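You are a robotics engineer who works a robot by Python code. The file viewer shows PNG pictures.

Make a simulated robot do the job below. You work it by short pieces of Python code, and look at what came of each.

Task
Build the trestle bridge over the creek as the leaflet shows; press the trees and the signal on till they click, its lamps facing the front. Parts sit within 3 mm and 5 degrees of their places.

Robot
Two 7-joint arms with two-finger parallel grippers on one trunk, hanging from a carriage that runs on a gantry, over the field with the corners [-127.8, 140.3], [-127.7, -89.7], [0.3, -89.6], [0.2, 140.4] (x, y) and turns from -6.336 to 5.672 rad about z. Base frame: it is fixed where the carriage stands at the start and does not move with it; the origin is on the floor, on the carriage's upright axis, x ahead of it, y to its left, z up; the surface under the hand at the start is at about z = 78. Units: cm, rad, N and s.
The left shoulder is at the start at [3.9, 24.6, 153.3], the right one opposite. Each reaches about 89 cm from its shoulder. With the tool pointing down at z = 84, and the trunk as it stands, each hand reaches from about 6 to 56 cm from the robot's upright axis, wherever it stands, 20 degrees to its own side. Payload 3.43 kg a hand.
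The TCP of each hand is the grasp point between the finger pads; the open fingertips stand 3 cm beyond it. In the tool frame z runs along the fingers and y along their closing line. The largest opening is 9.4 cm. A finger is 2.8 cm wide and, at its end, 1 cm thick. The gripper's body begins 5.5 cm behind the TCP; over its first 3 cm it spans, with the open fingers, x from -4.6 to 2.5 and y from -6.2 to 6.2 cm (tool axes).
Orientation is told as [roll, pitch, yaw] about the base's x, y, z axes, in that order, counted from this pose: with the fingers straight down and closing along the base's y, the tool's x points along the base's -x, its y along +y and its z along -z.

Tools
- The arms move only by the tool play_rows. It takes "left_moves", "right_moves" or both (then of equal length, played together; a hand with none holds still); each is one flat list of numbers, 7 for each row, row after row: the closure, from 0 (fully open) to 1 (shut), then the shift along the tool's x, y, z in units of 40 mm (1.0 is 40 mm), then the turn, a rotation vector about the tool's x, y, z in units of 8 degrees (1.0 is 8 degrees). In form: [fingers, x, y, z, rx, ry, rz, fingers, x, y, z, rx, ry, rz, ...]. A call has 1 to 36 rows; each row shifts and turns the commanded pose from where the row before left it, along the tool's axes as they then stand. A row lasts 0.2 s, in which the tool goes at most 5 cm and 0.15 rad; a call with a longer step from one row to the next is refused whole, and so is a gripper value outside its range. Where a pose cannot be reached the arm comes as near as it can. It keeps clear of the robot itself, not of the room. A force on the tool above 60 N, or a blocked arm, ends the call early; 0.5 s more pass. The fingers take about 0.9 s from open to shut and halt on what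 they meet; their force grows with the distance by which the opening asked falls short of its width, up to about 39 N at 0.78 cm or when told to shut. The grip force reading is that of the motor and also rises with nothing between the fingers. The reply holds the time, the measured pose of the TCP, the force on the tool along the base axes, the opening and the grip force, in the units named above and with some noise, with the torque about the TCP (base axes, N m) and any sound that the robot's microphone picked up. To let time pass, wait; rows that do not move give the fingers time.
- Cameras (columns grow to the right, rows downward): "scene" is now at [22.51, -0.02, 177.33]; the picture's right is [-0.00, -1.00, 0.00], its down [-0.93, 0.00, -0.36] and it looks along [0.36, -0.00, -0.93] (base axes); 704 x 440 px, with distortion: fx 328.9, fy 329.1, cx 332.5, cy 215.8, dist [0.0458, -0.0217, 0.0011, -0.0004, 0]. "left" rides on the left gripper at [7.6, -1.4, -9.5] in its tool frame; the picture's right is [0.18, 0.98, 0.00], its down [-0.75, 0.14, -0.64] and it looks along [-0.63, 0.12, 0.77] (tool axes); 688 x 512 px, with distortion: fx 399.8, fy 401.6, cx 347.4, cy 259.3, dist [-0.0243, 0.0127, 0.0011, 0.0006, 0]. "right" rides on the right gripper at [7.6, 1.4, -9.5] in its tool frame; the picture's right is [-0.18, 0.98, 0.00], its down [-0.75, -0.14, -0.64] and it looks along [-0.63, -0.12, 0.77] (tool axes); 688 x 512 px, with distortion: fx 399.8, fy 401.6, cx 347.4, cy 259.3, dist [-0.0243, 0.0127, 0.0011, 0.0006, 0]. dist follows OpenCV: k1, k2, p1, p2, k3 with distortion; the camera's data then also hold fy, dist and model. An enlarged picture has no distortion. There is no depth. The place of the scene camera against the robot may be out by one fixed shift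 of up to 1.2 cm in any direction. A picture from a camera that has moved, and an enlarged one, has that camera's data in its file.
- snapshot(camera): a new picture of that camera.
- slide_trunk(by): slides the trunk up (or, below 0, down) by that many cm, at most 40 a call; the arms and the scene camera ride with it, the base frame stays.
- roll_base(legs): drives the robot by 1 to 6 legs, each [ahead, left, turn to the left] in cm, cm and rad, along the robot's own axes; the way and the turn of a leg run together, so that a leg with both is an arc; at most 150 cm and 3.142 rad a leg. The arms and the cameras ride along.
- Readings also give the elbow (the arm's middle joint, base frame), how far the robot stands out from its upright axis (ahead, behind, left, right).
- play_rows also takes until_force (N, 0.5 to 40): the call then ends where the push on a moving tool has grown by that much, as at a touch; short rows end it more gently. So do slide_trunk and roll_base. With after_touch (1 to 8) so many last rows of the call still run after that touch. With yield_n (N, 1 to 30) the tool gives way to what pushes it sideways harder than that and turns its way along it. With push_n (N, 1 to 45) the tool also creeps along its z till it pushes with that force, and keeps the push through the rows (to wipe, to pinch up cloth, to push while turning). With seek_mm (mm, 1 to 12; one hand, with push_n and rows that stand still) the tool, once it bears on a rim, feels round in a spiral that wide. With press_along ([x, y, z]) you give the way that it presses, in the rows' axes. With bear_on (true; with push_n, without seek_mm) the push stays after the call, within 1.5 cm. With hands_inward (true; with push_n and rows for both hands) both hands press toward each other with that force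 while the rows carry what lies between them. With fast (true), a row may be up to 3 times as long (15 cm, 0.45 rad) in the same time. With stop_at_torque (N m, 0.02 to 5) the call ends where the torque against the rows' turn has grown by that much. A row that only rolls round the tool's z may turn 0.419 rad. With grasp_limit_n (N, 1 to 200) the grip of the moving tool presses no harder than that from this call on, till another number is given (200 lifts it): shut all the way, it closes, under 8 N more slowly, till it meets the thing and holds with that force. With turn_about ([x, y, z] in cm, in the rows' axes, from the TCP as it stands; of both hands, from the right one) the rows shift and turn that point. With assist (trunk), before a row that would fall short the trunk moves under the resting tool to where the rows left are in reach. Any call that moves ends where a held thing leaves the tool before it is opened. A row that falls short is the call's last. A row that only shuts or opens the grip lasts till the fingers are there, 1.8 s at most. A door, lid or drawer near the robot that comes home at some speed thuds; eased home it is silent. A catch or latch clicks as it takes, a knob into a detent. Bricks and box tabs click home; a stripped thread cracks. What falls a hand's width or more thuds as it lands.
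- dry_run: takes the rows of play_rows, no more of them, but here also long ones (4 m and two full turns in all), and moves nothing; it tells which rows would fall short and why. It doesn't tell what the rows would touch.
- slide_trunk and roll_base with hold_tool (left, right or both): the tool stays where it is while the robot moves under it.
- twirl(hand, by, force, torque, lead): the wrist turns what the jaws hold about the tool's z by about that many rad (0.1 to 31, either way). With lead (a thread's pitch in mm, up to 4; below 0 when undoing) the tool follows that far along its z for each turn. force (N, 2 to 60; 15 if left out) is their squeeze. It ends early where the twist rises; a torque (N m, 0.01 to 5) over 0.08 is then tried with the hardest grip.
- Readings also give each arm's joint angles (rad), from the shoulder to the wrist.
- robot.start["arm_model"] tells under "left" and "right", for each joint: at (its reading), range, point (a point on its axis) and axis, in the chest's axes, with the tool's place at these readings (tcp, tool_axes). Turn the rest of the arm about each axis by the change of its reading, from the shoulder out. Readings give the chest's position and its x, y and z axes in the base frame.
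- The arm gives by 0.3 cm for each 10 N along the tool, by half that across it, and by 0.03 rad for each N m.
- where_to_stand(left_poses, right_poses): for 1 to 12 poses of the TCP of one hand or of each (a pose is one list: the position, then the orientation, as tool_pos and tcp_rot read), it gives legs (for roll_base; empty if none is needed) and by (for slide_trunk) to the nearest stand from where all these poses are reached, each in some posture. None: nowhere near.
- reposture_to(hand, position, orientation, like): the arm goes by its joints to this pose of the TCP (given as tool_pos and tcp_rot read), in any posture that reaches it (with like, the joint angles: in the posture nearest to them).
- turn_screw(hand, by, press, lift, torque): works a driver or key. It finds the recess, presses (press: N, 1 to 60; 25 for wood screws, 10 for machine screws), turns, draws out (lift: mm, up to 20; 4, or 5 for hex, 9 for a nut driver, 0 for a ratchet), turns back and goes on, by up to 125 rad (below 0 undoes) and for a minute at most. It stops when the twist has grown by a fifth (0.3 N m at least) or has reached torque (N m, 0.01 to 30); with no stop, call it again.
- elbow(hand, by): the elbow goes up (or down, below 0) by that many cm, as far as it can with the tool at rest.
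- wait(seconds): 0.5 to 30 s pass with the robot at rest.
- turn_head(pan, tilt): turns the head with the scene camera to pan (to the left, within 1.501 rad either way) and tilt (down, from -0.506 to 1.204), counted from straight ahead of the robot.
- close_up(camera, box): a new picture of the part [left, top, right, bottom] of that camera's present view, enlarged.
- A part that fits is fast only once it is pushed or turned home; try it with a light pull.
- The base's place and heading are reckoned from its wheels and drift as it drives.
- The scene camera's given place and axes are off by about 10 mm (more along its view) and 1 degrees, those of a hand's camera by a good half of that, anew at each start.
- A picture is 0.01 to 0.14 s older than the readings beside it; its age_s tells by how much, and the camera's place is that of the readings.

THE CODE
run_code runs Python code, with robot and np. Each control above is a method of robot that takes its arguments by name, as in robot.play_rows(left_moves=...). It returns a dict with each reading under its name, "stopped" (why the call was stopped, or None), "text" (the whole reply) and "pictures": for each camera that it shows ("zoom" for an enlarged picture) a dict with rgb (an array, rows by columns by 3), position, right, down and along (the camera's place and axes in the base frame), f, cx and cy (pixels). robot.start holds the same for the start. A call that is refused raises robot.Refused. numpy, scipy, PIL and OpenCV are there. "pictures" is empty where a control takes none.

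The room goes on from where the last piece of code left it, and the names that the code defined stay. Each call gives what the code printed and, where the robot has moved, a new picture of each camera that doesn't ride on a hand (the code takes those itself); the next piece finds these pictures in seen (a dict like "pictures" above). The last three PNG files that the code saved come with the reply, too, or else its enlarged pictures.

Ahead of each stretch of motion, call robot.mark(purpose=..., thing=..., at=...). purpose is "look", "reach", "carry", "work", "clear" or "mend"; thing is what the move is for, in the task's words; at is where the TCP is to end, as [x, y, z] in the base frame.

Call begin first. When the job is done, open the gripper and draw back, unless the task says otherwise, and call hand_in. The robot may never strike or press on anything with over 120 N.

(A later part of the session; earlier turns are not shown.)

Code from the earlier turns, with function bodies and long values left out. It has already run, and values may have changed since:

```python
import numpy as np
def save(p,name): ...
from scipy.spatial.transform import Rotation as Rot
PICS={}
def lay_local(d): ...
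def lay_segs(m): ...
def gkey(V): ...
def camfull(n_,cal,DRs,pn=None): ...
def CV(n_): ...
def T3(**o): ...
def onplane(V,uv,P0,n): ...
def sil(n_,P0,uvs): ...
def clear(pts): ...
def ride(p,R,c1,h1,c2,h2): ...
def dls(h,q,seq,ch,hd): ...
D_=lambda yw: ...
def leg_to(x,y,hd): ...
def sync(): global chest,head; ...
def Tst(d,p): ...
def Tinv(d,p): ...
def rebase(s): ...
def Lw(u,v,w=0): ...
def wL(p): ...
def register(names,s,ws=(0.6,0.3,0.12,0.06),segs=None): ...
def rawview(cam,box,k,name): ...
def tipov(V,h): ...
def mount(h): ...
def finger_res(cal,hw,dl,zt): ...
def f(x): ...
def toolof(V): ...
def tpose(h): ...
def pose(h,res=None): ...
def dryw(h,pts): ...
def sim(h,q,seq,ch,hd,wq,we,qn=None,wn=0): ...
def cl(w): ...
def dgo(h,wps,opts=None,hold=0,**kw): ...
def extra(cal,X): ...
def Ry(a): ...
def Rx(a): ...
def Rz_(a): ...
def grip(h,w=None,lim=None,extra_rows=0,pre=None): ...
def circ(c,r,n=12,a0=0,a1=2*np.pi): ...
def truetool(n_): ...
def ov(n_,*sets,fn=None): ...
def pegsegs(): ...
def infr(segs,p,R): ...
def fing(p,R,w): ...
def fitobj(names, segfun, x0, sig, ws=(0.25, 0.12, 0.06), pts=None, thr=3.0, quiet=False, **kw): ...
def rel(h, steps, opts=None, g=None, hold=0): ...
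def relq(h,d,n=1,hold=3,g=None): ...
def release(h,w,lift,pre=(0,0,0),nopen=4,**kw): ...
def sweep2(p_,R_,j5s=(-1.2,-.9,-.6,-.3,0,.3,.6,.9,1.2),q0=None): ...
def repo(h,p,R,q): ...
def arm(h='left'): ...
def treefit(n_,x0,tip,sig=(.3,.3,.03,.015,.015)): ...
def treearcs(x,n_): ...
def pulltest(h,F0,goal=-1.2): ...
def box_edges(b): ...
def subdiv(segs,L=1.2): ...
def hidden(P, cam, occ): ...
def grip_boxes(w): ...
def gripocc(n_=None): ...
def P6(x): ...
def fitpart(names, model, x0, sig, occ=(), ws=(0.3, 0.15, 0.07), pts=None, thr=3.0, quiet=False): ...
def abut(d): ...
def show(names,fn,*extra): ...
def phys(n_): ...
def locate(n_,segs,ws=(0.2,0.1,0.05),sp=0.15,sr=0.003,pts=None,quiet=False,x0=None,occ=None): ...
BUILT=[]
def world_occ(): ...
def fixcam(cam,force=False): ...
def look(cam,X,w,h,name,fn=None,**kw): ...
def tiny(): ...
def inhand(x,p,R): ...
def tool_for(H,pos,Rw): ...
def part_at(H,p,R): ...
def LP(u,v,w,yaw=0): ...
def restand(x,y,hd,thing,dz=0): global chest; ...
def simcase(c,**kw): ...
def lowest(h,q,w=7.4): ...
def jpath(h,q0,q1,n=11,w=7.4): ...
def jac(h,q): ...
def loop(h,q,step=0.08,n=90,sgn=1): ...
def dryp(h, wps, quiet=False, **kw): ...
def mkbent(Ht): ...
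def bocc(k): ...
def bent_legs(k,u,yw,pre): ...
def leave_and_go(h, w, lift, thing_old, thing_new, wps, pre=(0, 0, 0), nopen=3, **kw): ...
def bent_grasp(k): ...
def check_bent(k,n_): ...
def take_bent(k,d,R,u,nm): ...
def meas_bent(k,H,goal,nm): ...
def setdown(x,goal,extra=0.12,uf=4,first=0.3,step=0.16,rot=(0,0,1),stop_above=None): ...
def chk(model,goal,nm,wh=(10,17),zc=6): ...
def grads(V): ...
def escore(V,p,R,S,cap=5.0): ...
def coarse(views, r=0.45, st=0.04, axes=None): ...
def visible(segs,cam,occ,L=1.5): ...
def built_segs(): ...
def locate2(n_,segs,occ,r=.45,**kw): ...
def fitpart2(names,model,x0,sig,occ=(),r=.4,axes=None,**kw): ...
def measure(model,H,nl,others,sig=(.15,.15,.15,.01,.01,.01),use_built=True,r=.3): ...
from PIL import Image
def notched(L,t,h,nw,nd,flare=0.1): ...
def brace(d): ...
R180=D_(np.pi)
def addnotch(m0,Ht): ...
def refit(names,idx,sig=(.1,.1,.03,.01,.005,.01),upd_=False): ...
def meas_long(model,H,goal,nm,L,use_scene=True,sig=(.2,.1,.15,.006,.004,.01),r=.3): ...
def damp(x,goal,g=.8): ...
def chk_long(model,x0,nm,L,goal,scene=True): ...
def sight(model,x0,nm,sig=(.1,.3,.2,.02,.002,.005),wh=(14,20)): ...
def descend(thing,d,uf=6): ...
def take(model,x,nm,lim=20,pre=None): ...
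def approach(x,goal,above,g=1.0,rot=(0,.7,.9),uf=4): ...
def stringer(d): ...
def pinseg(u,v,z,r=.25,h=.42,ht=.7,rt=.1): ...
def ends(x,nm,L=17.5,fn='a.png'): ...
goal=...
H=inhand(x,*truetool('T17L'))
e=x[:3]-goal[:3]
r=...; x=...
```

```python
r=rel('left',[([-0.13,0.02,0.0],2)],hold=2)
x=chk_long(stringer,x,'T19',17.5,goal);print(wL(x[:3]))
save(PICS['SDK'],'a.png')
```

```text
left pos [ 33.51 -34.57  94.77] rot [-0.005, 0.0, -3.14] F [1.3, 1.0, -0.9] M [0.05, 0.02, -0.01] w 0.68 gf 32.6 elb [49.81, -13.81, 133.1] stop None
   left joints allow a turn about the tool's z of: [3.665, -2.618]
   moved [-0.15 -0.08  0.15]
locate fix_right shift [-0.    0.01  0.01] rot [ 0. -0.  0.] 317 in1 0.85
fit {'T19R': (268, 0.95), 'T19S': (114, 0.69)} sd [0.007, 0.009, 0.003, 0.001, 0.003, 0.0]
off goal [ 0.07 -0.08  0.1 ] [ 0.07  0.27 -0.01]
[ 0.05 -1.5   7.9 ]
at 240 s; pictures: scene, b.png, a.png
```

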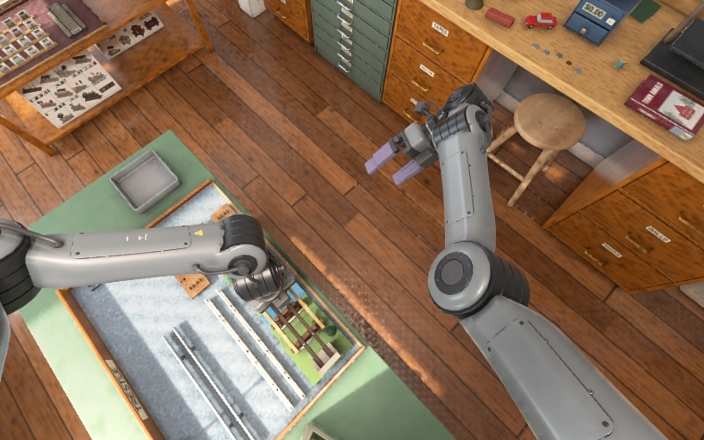

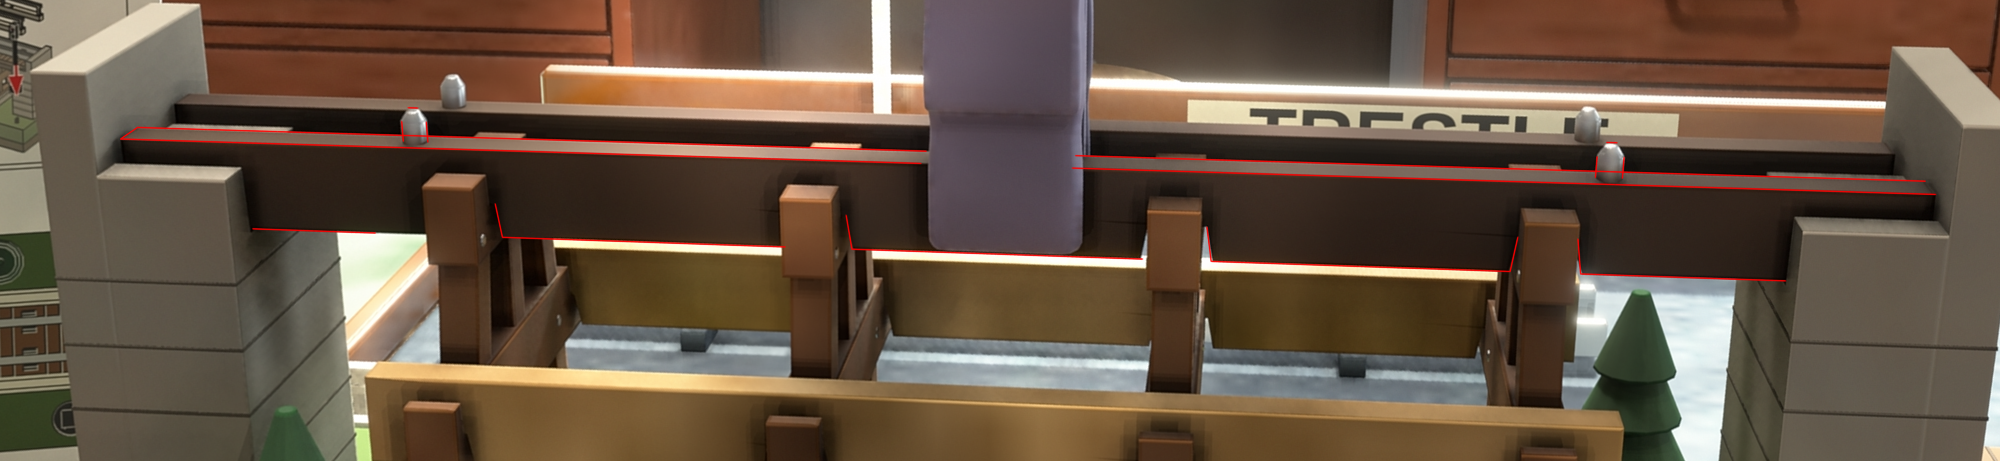

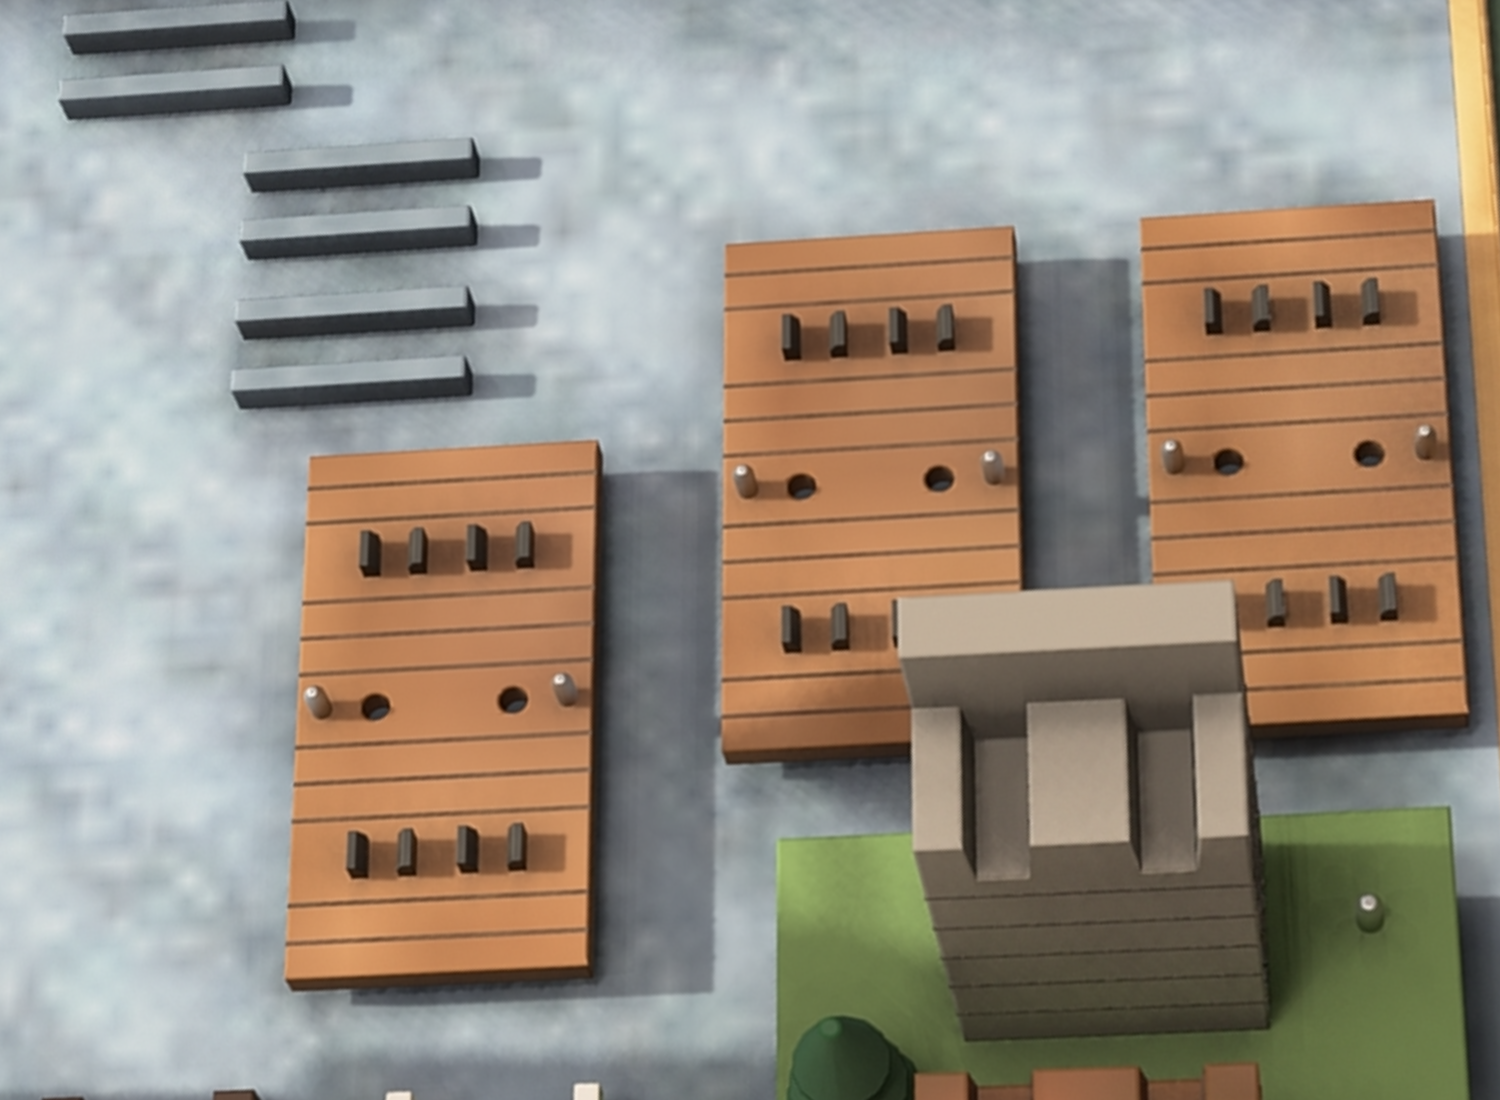

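```python
r=rel('left',[([-0.06,0.07,-0.13],2)],hold=2)
x=chk_long(stringer,x,'T20',17.5,goal);print(wL(x[:3]));xs2=x.copy()
print(T3(SDK=(310,457),M0=(595,345)),T3(SDK=(597,441),M0=(701,344)),T3(SDK=(286,979),M0=(608,537)),T3(SDK=(588,966),M0=(718,536)))
print('holes',T3(SDK=(376,706),M0=(631,438)),T3(SDK=(512,699),M0=(681,438)))
print('pins',T3(SDK=(312,693),M0=(613,434)),T3(SDK=(561,680),M0=(704,433)))
print('d2',T3(SDK=(725,244),M0=(738,273)),T3(SDK=(1013,227),M0=(843,272)),T3(SDK=(722,751),M0=(755,460)))
print('d3',T3(SDK=(1141,219),M0=(887,272)),T3(SDK=(1434,200),M0=(994,269)),T3(SDK=(1468,714),M0=(1023,457)))
look('right',[57,-19,81],16,8,'RDK',px=1500);save(PICS['RDK'],'a.png')
```

```text
left pos [ 33.38 -34.39  94.59] rot [-0.003, 0.0, -3.14] F [1.1, -0.1, 3.7] M [-0.03, -0.01, 0.01] w 0.68 gf 32.9 elb [50.04, -13.49, 132.73] stop None
   left joints allow a turn about the tool's z of: [3.665, -2.618]
   moved [ 0.    0.05 -0.05]
locate fix_right shift [ 0.01 -0.    0.02] rot [-0.01 -0.05  0.01] 315 in1 0.83
fit {'T20R': (266, 0.95), 'T20S': (115, 0.72)} sd [0.007, 0.007, 0.003, 0.001, 0.003, 0.0]
off goal [-0.07  0.02  0.01] [ 0.05  0.18 -0.05]
[-0.09 -1.4   7.81]
(array([ 62.96, -16.75,  80.42]), np.float64(0.01)) (array([ 62.85, -22.76,  80.57]), np.float64(0.02)) (array([ 51.6 , -16.67,  80.15]), np.float64(0.02)) (array([ 51.54, -22.69,  80.24]), np.float64(0.03))
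holes (array([ 57.25, -18.33,  80.45]), np.float64(0.03)) (array([ 57.19, -21.11,  80.53]), np.float64(0.02))
pins (array([ 57.23, -17.2 ,  81.26]), np.float64(0.02)) (array([ 57.19, -22.24,  81.31]), np.float64(0.02))
d2 (array([ 67.35, -25.36,  80.41]), np.float64(0.0)) (array([ 67.23, -31.37,  80.55]), np.float64(0.01)) (array([ 56.05, -25.26,  79.95]), np.float64(0.01))
d3 (array([ 67.31, -33.98,  80.33]), np.float64(0.02)) (array([ 67.15, -39.97,  80.71]), np.float64(0.04)) (array([ 55.78, -39.94,  80.48]), np.float64(0.02))
at 241 s; pictures: scene, b.png, a.png
```

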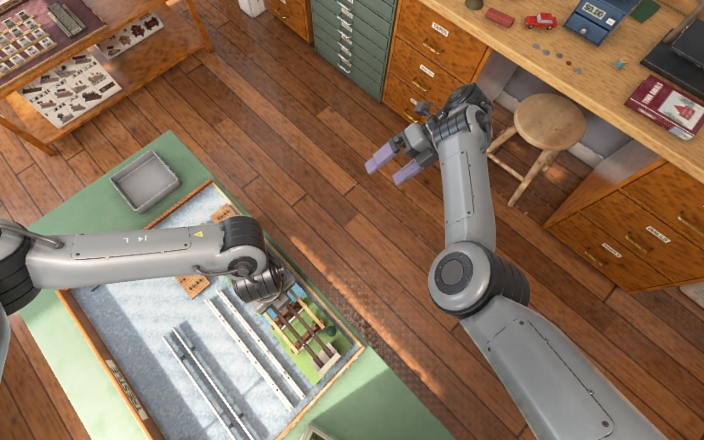

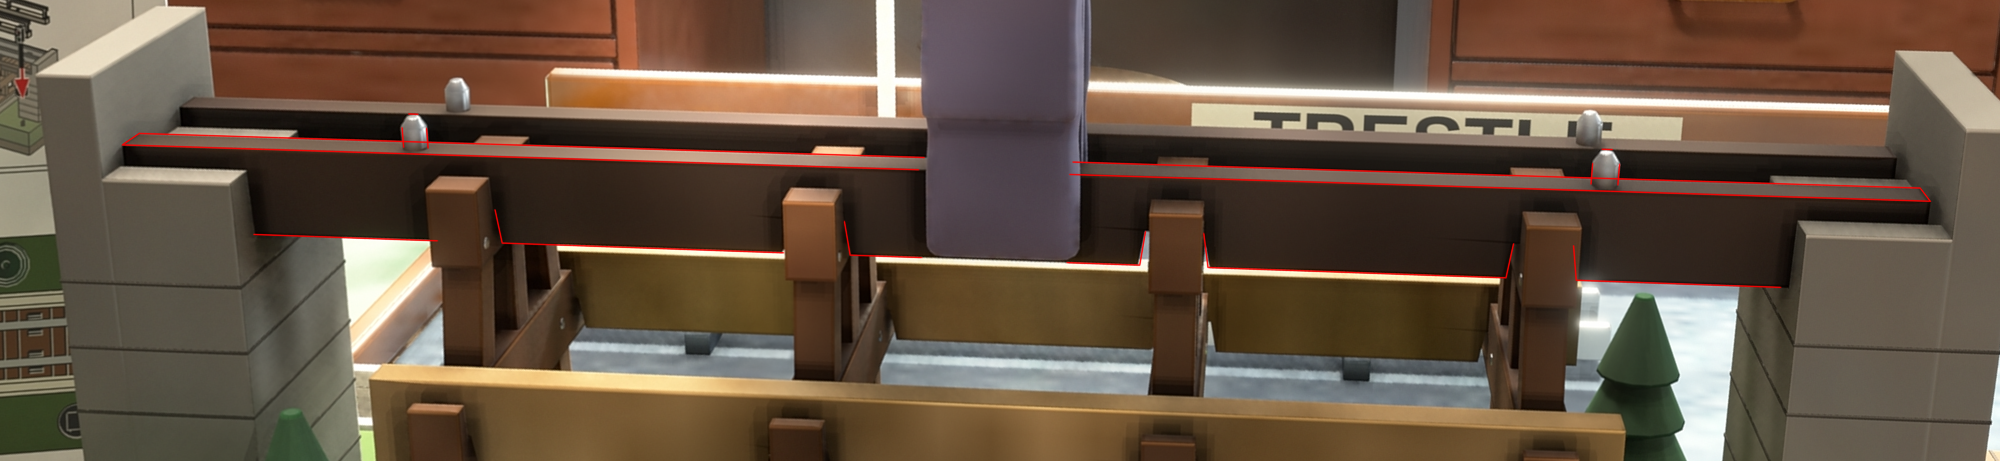

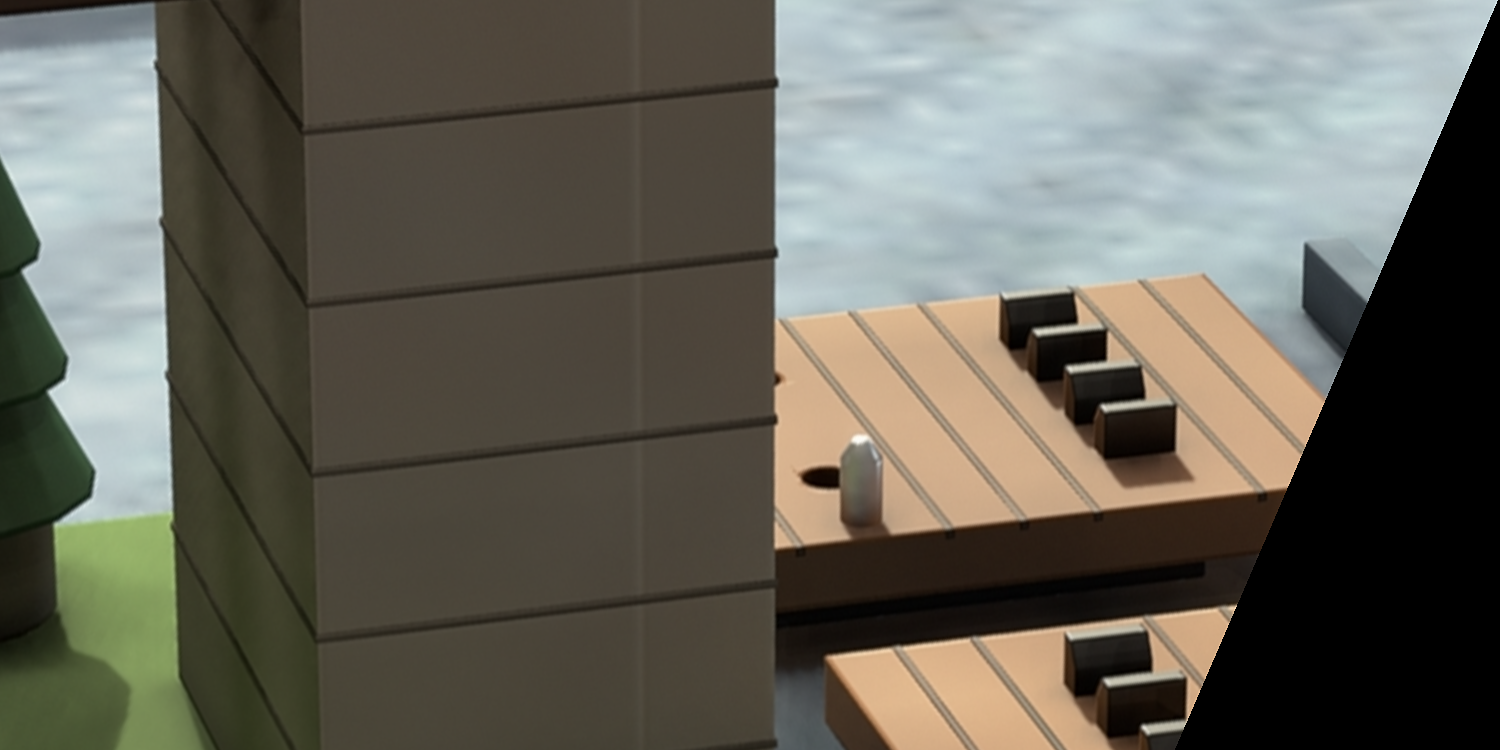

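```python
BUILT.append((np.r_[-0.09,-1.40,7.8,0,0,0],stringer))
print(T3(SDK=(310,457),RDK=(1204,274)),'pin top',T3(SDK=(561,680),RDK=(861,438)),'hole',T3(SDK=(512,699),RDK=(829,477)))
V=CV('RDK');
print(onplane(V,[(777,549),(777,613),(1203,564),(1203,576)],[57,-22.75,80],np.array([0,1,0])))
print('chair',onplane(V,[(1104,458),(1175,452),(1175,404),(1104,410)],[57,-21.45,80],np.array([0,1,0])))
DKD=[5.7,3.0,.7,.3,2.52,3.2,.4,.6]
def deck(d):
    L,W,T,r,pv,cu,cl_,ch=d if len(d) else DKD
    ed=box_edges((-L,L,-W,W,0,T));bx=[(-L,L,-W,W,0,T)]
    for s in(-1,1):
        ed+=circ([0,s*1.4,T],r,8)+circ([0,s*pv,T+.9],.1,4)
        for a in(-1,1):
            bx+=[(a*cu-cl_,a*cu+cl_,*sorted((s*v0,s*v1)),T,T+ch) for v0,v1 in((.48,.78),(1.42,1.72))]
            ed+=[([a*cu+b*cl_,s*v0,T],[a*cu+b*cl_,s*v1,T]) for v0,v1 in((.48,.78),(1.42,1.72)) for b in(-1,1)]
            ed+=[([a*cu-cl_,s*v,T],[a*cu+cl_,s*v,T]) for v in(.48,1.72)]
    return ed,bx
sg=[.2,.2,.3,.02,.002,.002]
d1=fitpart(['SDK','RDK','M0'],deck,[57.24,-19.72,79.75,-0.008,0,0]+DKD,sg+[.1,.05,.1,.05,.05,.1,.05,.01],ws=(.2,.1,.05),occ=world_occ());print(d1)
show(['SDK'],'a.png');show(['RDK'],'b.png')
```

```text
(array([ 62.91, -16.77,  80.53]), np.float64(0.02)) pin top (array([ 57.13, -22.26,  81.45]), np.float64(0.03)) hole (array([ 57.17, -21.11,  80.55]), np.float64(0.01))
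[[ 56.12 -22.75  80.56]
 [ 56.12 -22.75  79.85]
 [ 60.74 -22.75  79.81]
 [ 60.75 -22.75  79.67]]
chair [[ 60.09 -21.45  80.55]
 [ 60.89 -21.45  80.53]
 [ 60.87 -21.45  81.08]
 [ 60.08 -21.45  81.1 ]]
fit {'SDK': (190, 0.92), 'RDK': (84, 0.7), 'M0': (80, 0.8)} sd [0.004, 0.003, 0.006, 0.001, 0.001, 0.001, 0.005, 0.003, 0.005, 0.005, 0.018, 0.006, 0.007, 0.01]
[ 57.16 -19.73  79.84  -0.    -0.     0.     5.74   2.99   0.72   0.31   2.5    3.31   0.39   0.6 ]
at 241 s; pictures: a.png, b.png
```

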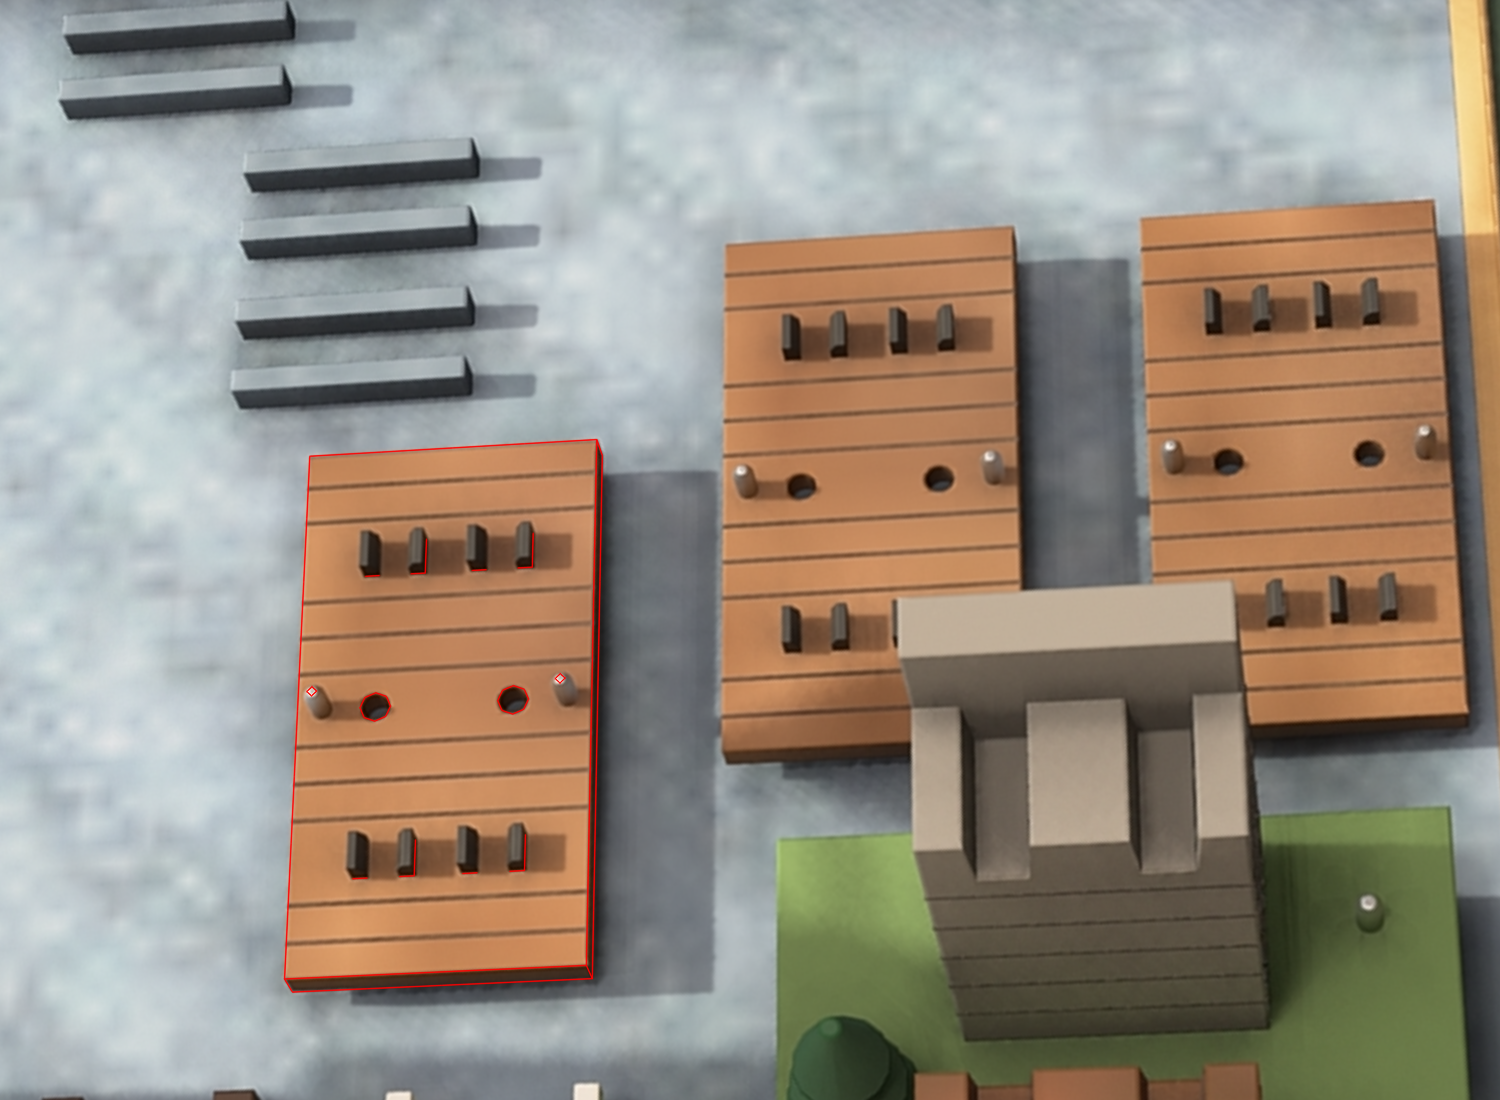

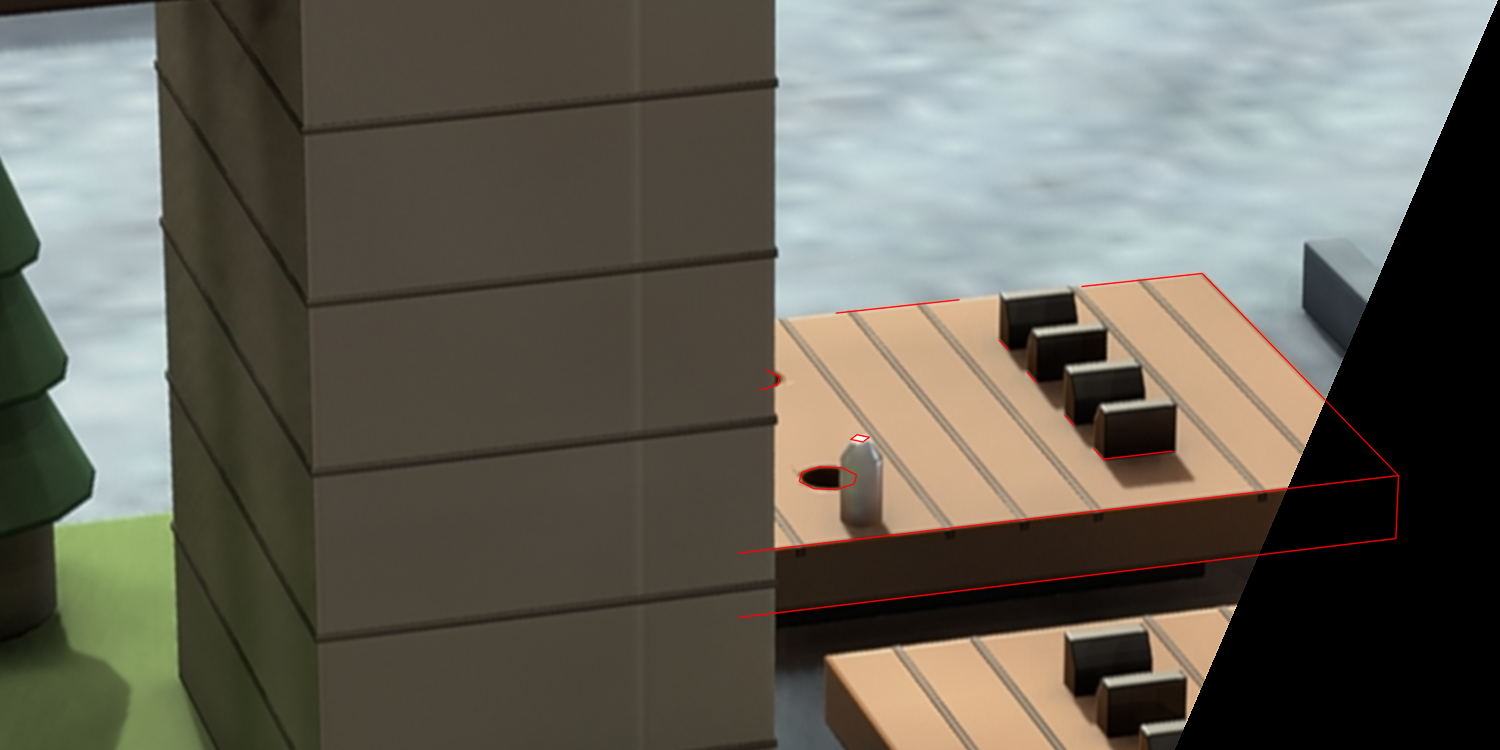

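```python
DKD=[5.74,2.995,.7,.31,2.5,3.3,.4,.58]
d1=np.r_[d1[:2],79.85,d1[3],0,0]
sg=[.2,.2,.02,.02,.002,.002]
d2=fitpart(['SDK','RDK'],deck,[61.55,-28.32,79.85,-0.005,0,0],sg,ws=(.2,.1,.05),occ=world_occ());print(d2)
d3=fitpart(['SDK'],deck,[61.5,-36.95,79.85,-0.005,0,0],sg,ws=(.2,.1,.05),occ=world_occ());print(d3)
look('right',[45,-41,80],24,10,'Rrim',px=1400);save(PICS['Rrim'],'a.png')
look('scene',[62,-40,80],8,22,'Srim',px=1200);save(PICS['Srim'],'b.png')
V=PICS['M0'];Image.fromarray(V['rgb'][90:520,860:1110]).resize((750,1290),Image.BICUBIC).save('c.png')
```

```text
fit {'SDK': (162, 0.77), 'RDK': (26, 0.65)} sd [0.005, 0.004, 0.008, 0.001, 0.002, 0.001]
[ 61.53 -28.33  79.85  -0.     0.     0.  ]
fit {'SDK': (193, 0.92)} sd [0.011, 0.003, 0.019, 0.001, 0.002, 0.001]
[ 61.51 -36.94  79.85  -0.    -0.     0.  ]
at 241 s; pictures: a.png, b.png, c.png
```

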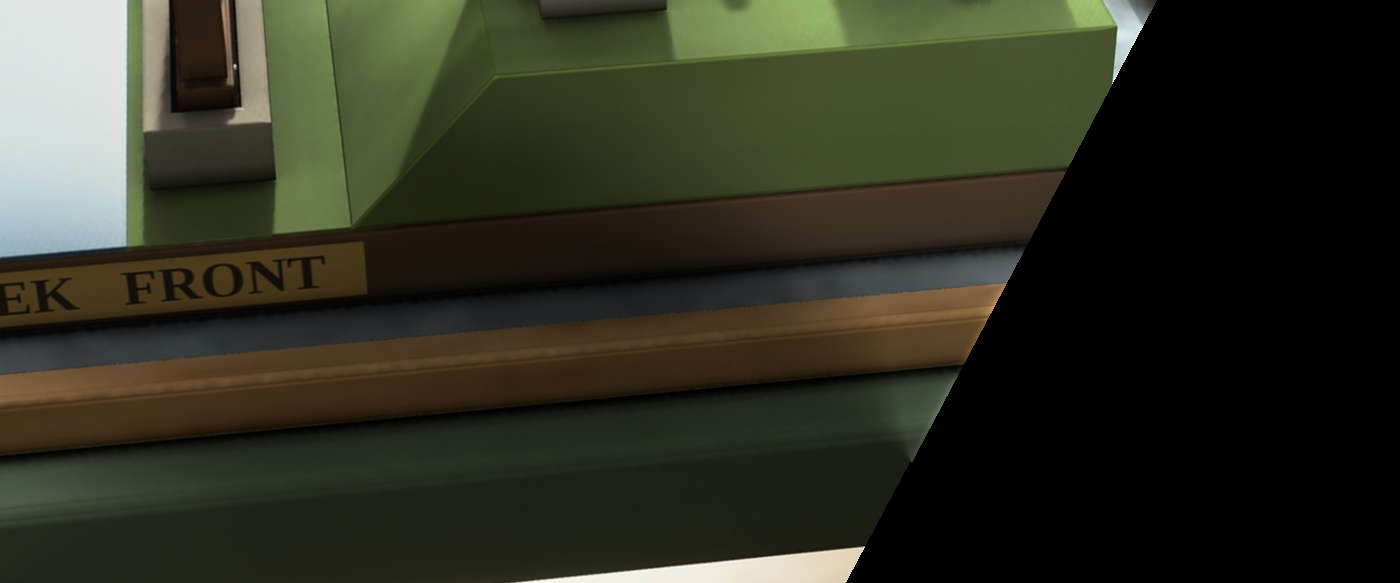

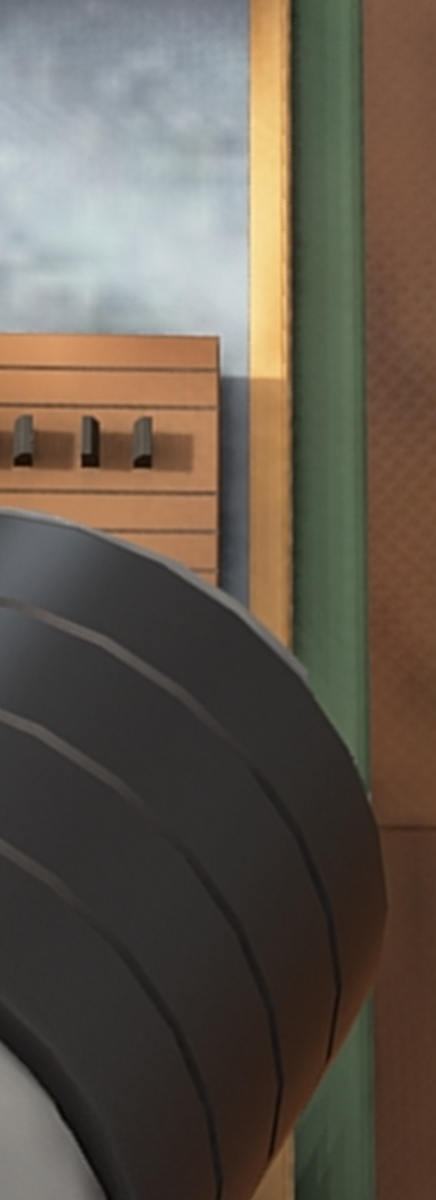

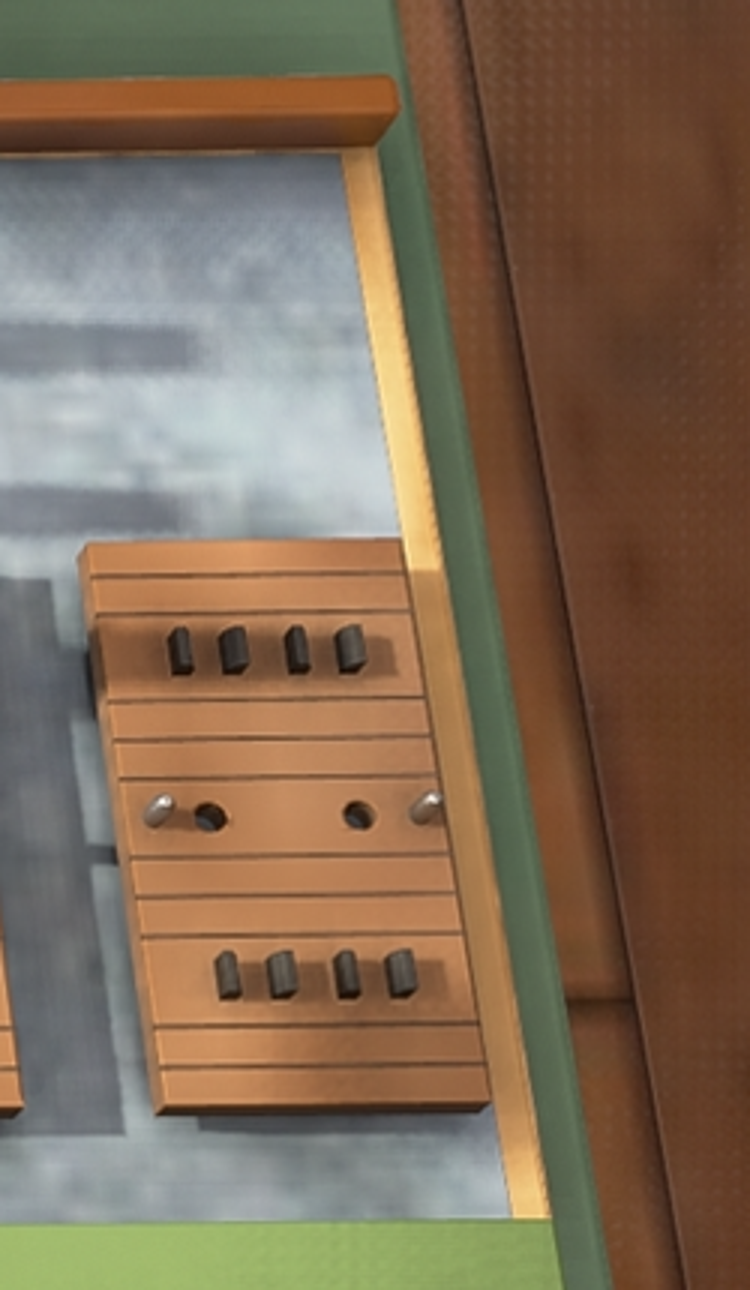

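```python
d2=np.r_[d2[:2],79.85,d2[3],0,0];d3=np.r_[d3[:2],79.85,d3[3],0,0]
Rb=D_(np.pi+d1[3]);p,R=pose('left')
r=leave_and_go('left',1.7,4.5,'stringer','deck panel',[((44,-24,99),R180,cl(5)),((d1[0]-1,d1[1]-.3,92),Rb,cl(7.3)),((d1[0],d1[1],86.3),Rb,cl(7.3))],blend=3,nopen=2)
x,p,R=sight(deck,d1,'D1L',sig=(.2,.3,.2,.02,.003,.003),wh=(14,18))
look('right',Lw(0,0,5),42,18,'RBR',px=2000);look('scene',Lw(0,0,5),16,42,'SBR',px=1800)
refit(['SBR','RBR'],range(len(BUILT)),upd_=True);save(PICS['SBR'],'b.png')
```

```text
left pos [ 56.85 -19.71  85.86] rot [-0.001, -0.006, 3.142] F [-0.6, 0.3, -0.2] M [0.01, 0.0, 0.0] w 7.33 gf 0.0 elb [50.65, -1.83, 133.8] stop None
   left joints allow a turn about the tool's z of: [2.793, -6.283]
   q [1.08, 0.925, -1.972, 1.36, -0.738, -0.127, -0.377] card clearance 36.2 tool [ 56.81 -19.71  86.07] chest z 145.62
fit {'D1L': (155, 0.85)} sd [0.006, 0.002, 0.011, 0.001, 0.002, 0.001]
part - tool [ 0.09  0.16 -6.09] yaw diff -0.2 seen - known [-0.26  0.17  0.13]
locate fix_right shift [-0.02 -0.02 -0.01] rot [-0.01  0.06 -0.  ] 317 in1 0.95
locate fix_scene shift [ 0.02  0.01 -0.14] rot [-0.01  0.03 -0.01] 243 in1 0.95
0 [16.87 -0.04  0.  ] [ 0.12 -0.17  0.05] top [16.88 -0.01 11.3 ]
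1 [-16.88  -0.01  -0.  ] [180.05  -0.31  -0.27] top [-16.82  -0.07  11.3 ]
2 [-3.49 -0.02 -2.77] [-0.08  0.15  0.08] top [-3.47 -0.06  9.23]
3 [-10.53  -0.04   0.02] [-0.13  0.1   0.16] top [-10.5   -0.05   9.22]
4 [ 3.54 -0.02 -2.77] [-0.02  0.17 -0.04] top [ 3.54 -0.06  9.23]
5 [10.54 -0.05  0.01] [-0.25 -0.06  0.06] top [10.55 -0.04  9.21]
6 [0.03 3.84 4.  ] [-0.    0.04  0.  ] top [0.03 3.84 5.8 ]
7 [-0.02 -3.92  4.  ] [-0.06  0.58  0.01] top [-0.02 -3.94  5.8 ]
8 [-0.06  1.34  7.8 ] [ 0.01 -0.09  0.02] top [-0.06  1.34  9.6 ]
9 [-0.06 -1.44  7.81] [ 0.06 -0.07  0.02] top [-0.06 -1.43  9.61]
at 245 s; pictures: scene, a.png, b.png
```

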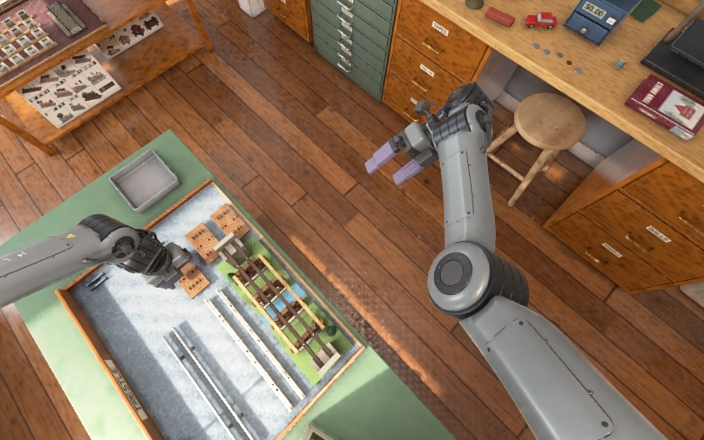

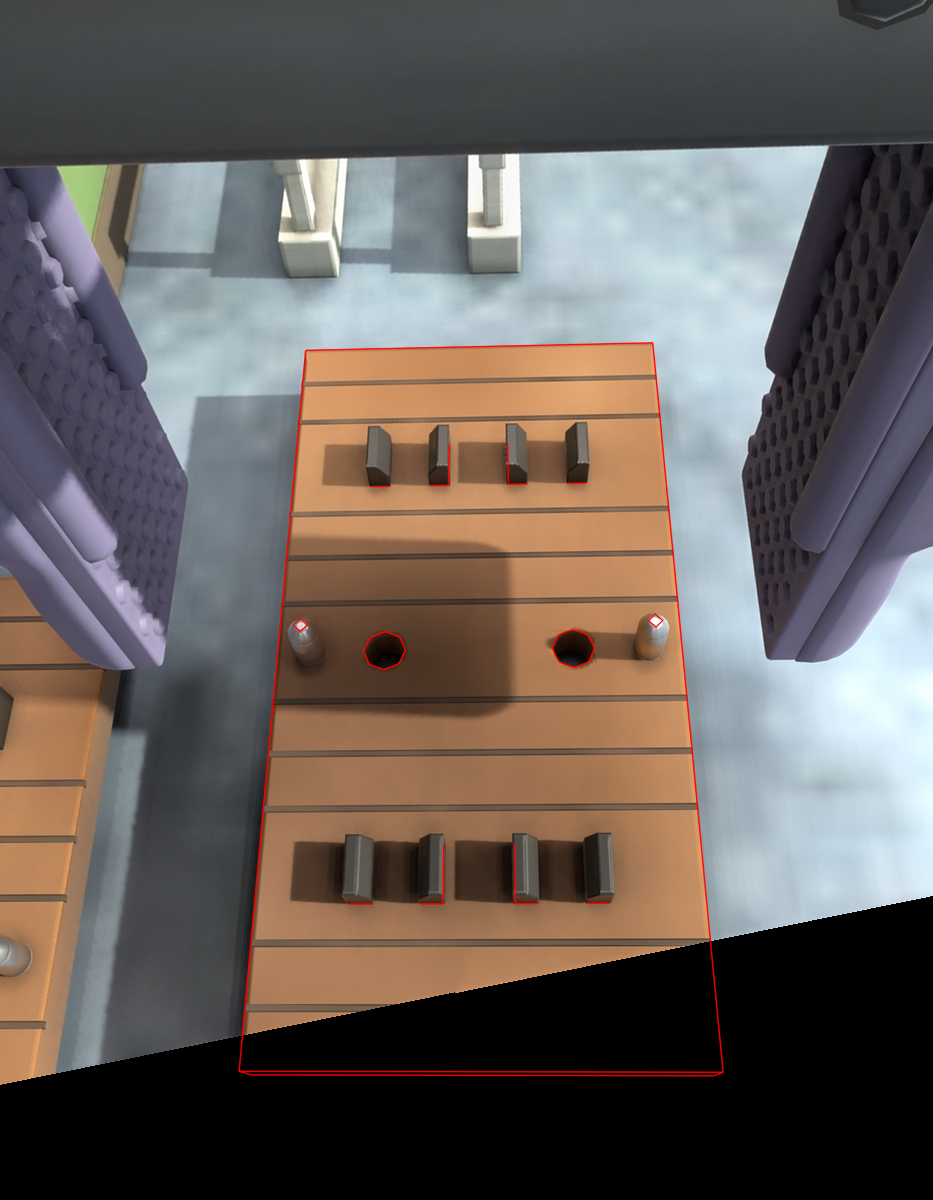

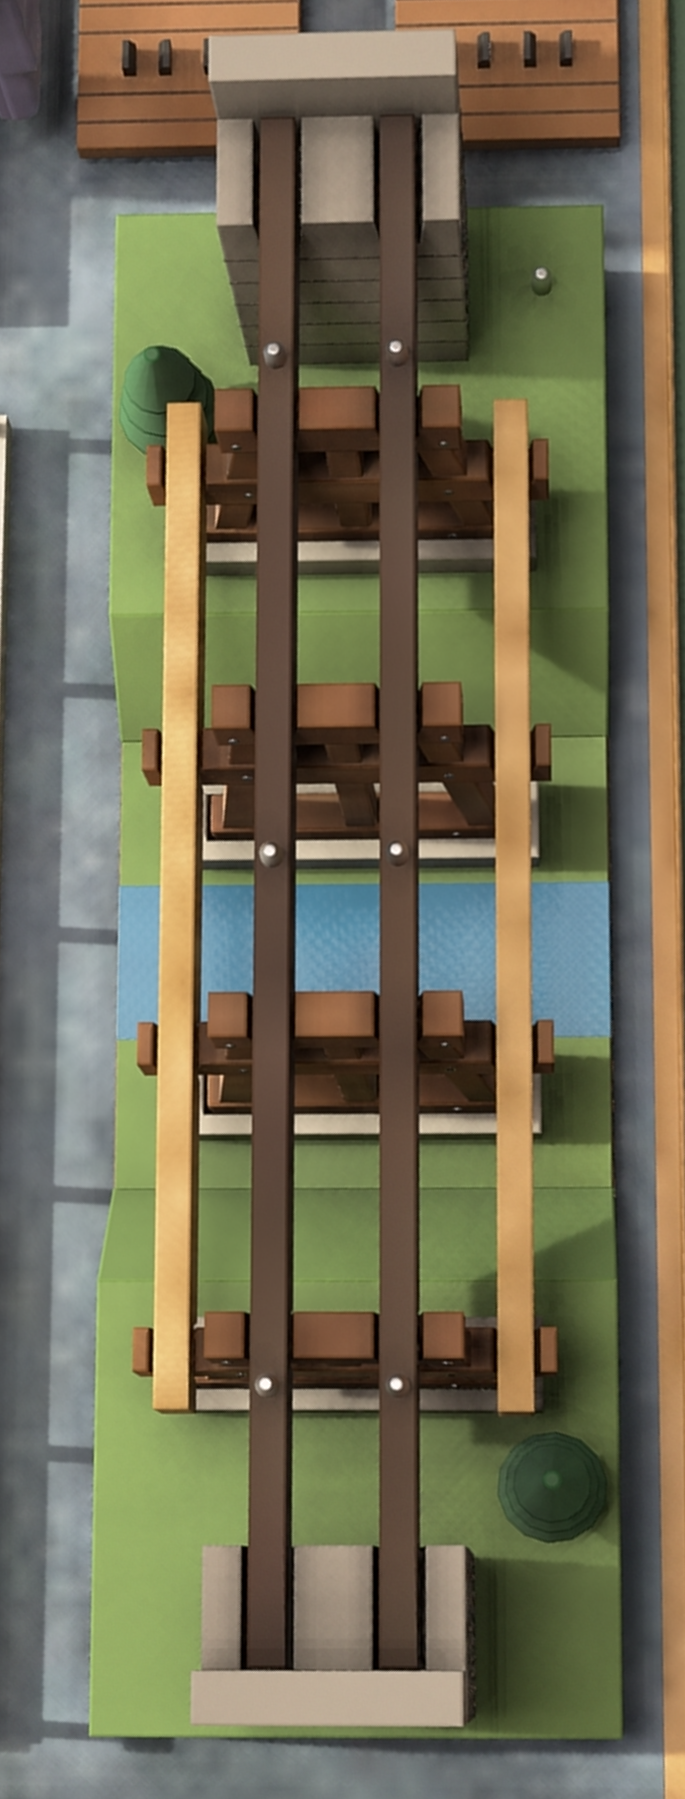

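```python
r=descend('deck panel',np.array([0.09,0.16,-3.3]))
x,p,R=sight(deck,x,'D2L',sig=(.2,.3,.2,.02,.003,.003),wh=(12,14))
def take_deck(x,p,nm):
    d=x[:3]-p;pre=np.array([0,d[1],d[2]+2.76]);print('pre',pre)
    r=grip('left',None,20,extra_rows=1,pre=pre if np.abs(pre).max()>.1 else None)
    look('left',x[:3]+[0,0,.7],12,14,nm,px=1100,up=[-1,0,0]);p,R=truetool(nm)
    x=fitpart2([nm],deck,x[:6],[.2,.3,.2,.02,.01,.01],occ=[gripocc()]);H=inhand(x,p,R);show([nm],'a.png')
    print('in hand',H[0],np.degrees(Rot.from_matrix(H[1]).as_euler('xyz')));return H
if not r['stopped'] and abs(x[1]-p[1])<.4:H=take_deck(x,p,'D3L')
```

```text
left pos [ 57.08 -19.6   82.66] rot [-0.001, -0.004, 3.144] F [0.7, -0.7, 0.4] M [-0.05, 0.03, -0.01] w 7.33 gf 0.0 elb [50.06, -3.4, 131.77] stop None
   left joints allow a turn about the tool's z of: [2.793, -6.283]
   moved [ 0.26 -0.04 -3.26]
fit {'D2L': (144, 0.79)} sd [0.005, 0.002, 0.007, 0.001, 0.002, 0.002]
part - tool [-0.08  0.02 -2.95] yaw diff -0.21 seen - known [ 0.08 -0.18 -0.12]
pre [ 0.    0.02 -0.19]
left pos [ 57.05 -19.67  82.54] rot [-0.001, -0.004, 3.144] F [0.3, 0.2, 0.3] M [-0.01, 0.04, -0.01] w 5.95 gf 18.4 elb [50.01, -3.31, 131.49] stop None
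   left joints allow a turn about the tool's z of: [2.793, -6.283]
fit {'D3L': (134, 0.75)} sd [0.004, 0.003, 0.007, 0.001, 0.004, 0.002]
in hand [-0.08 -0.01  2.72] [179.78   0.1    0.22]
at 249 s; pictures: scene, a.png
```

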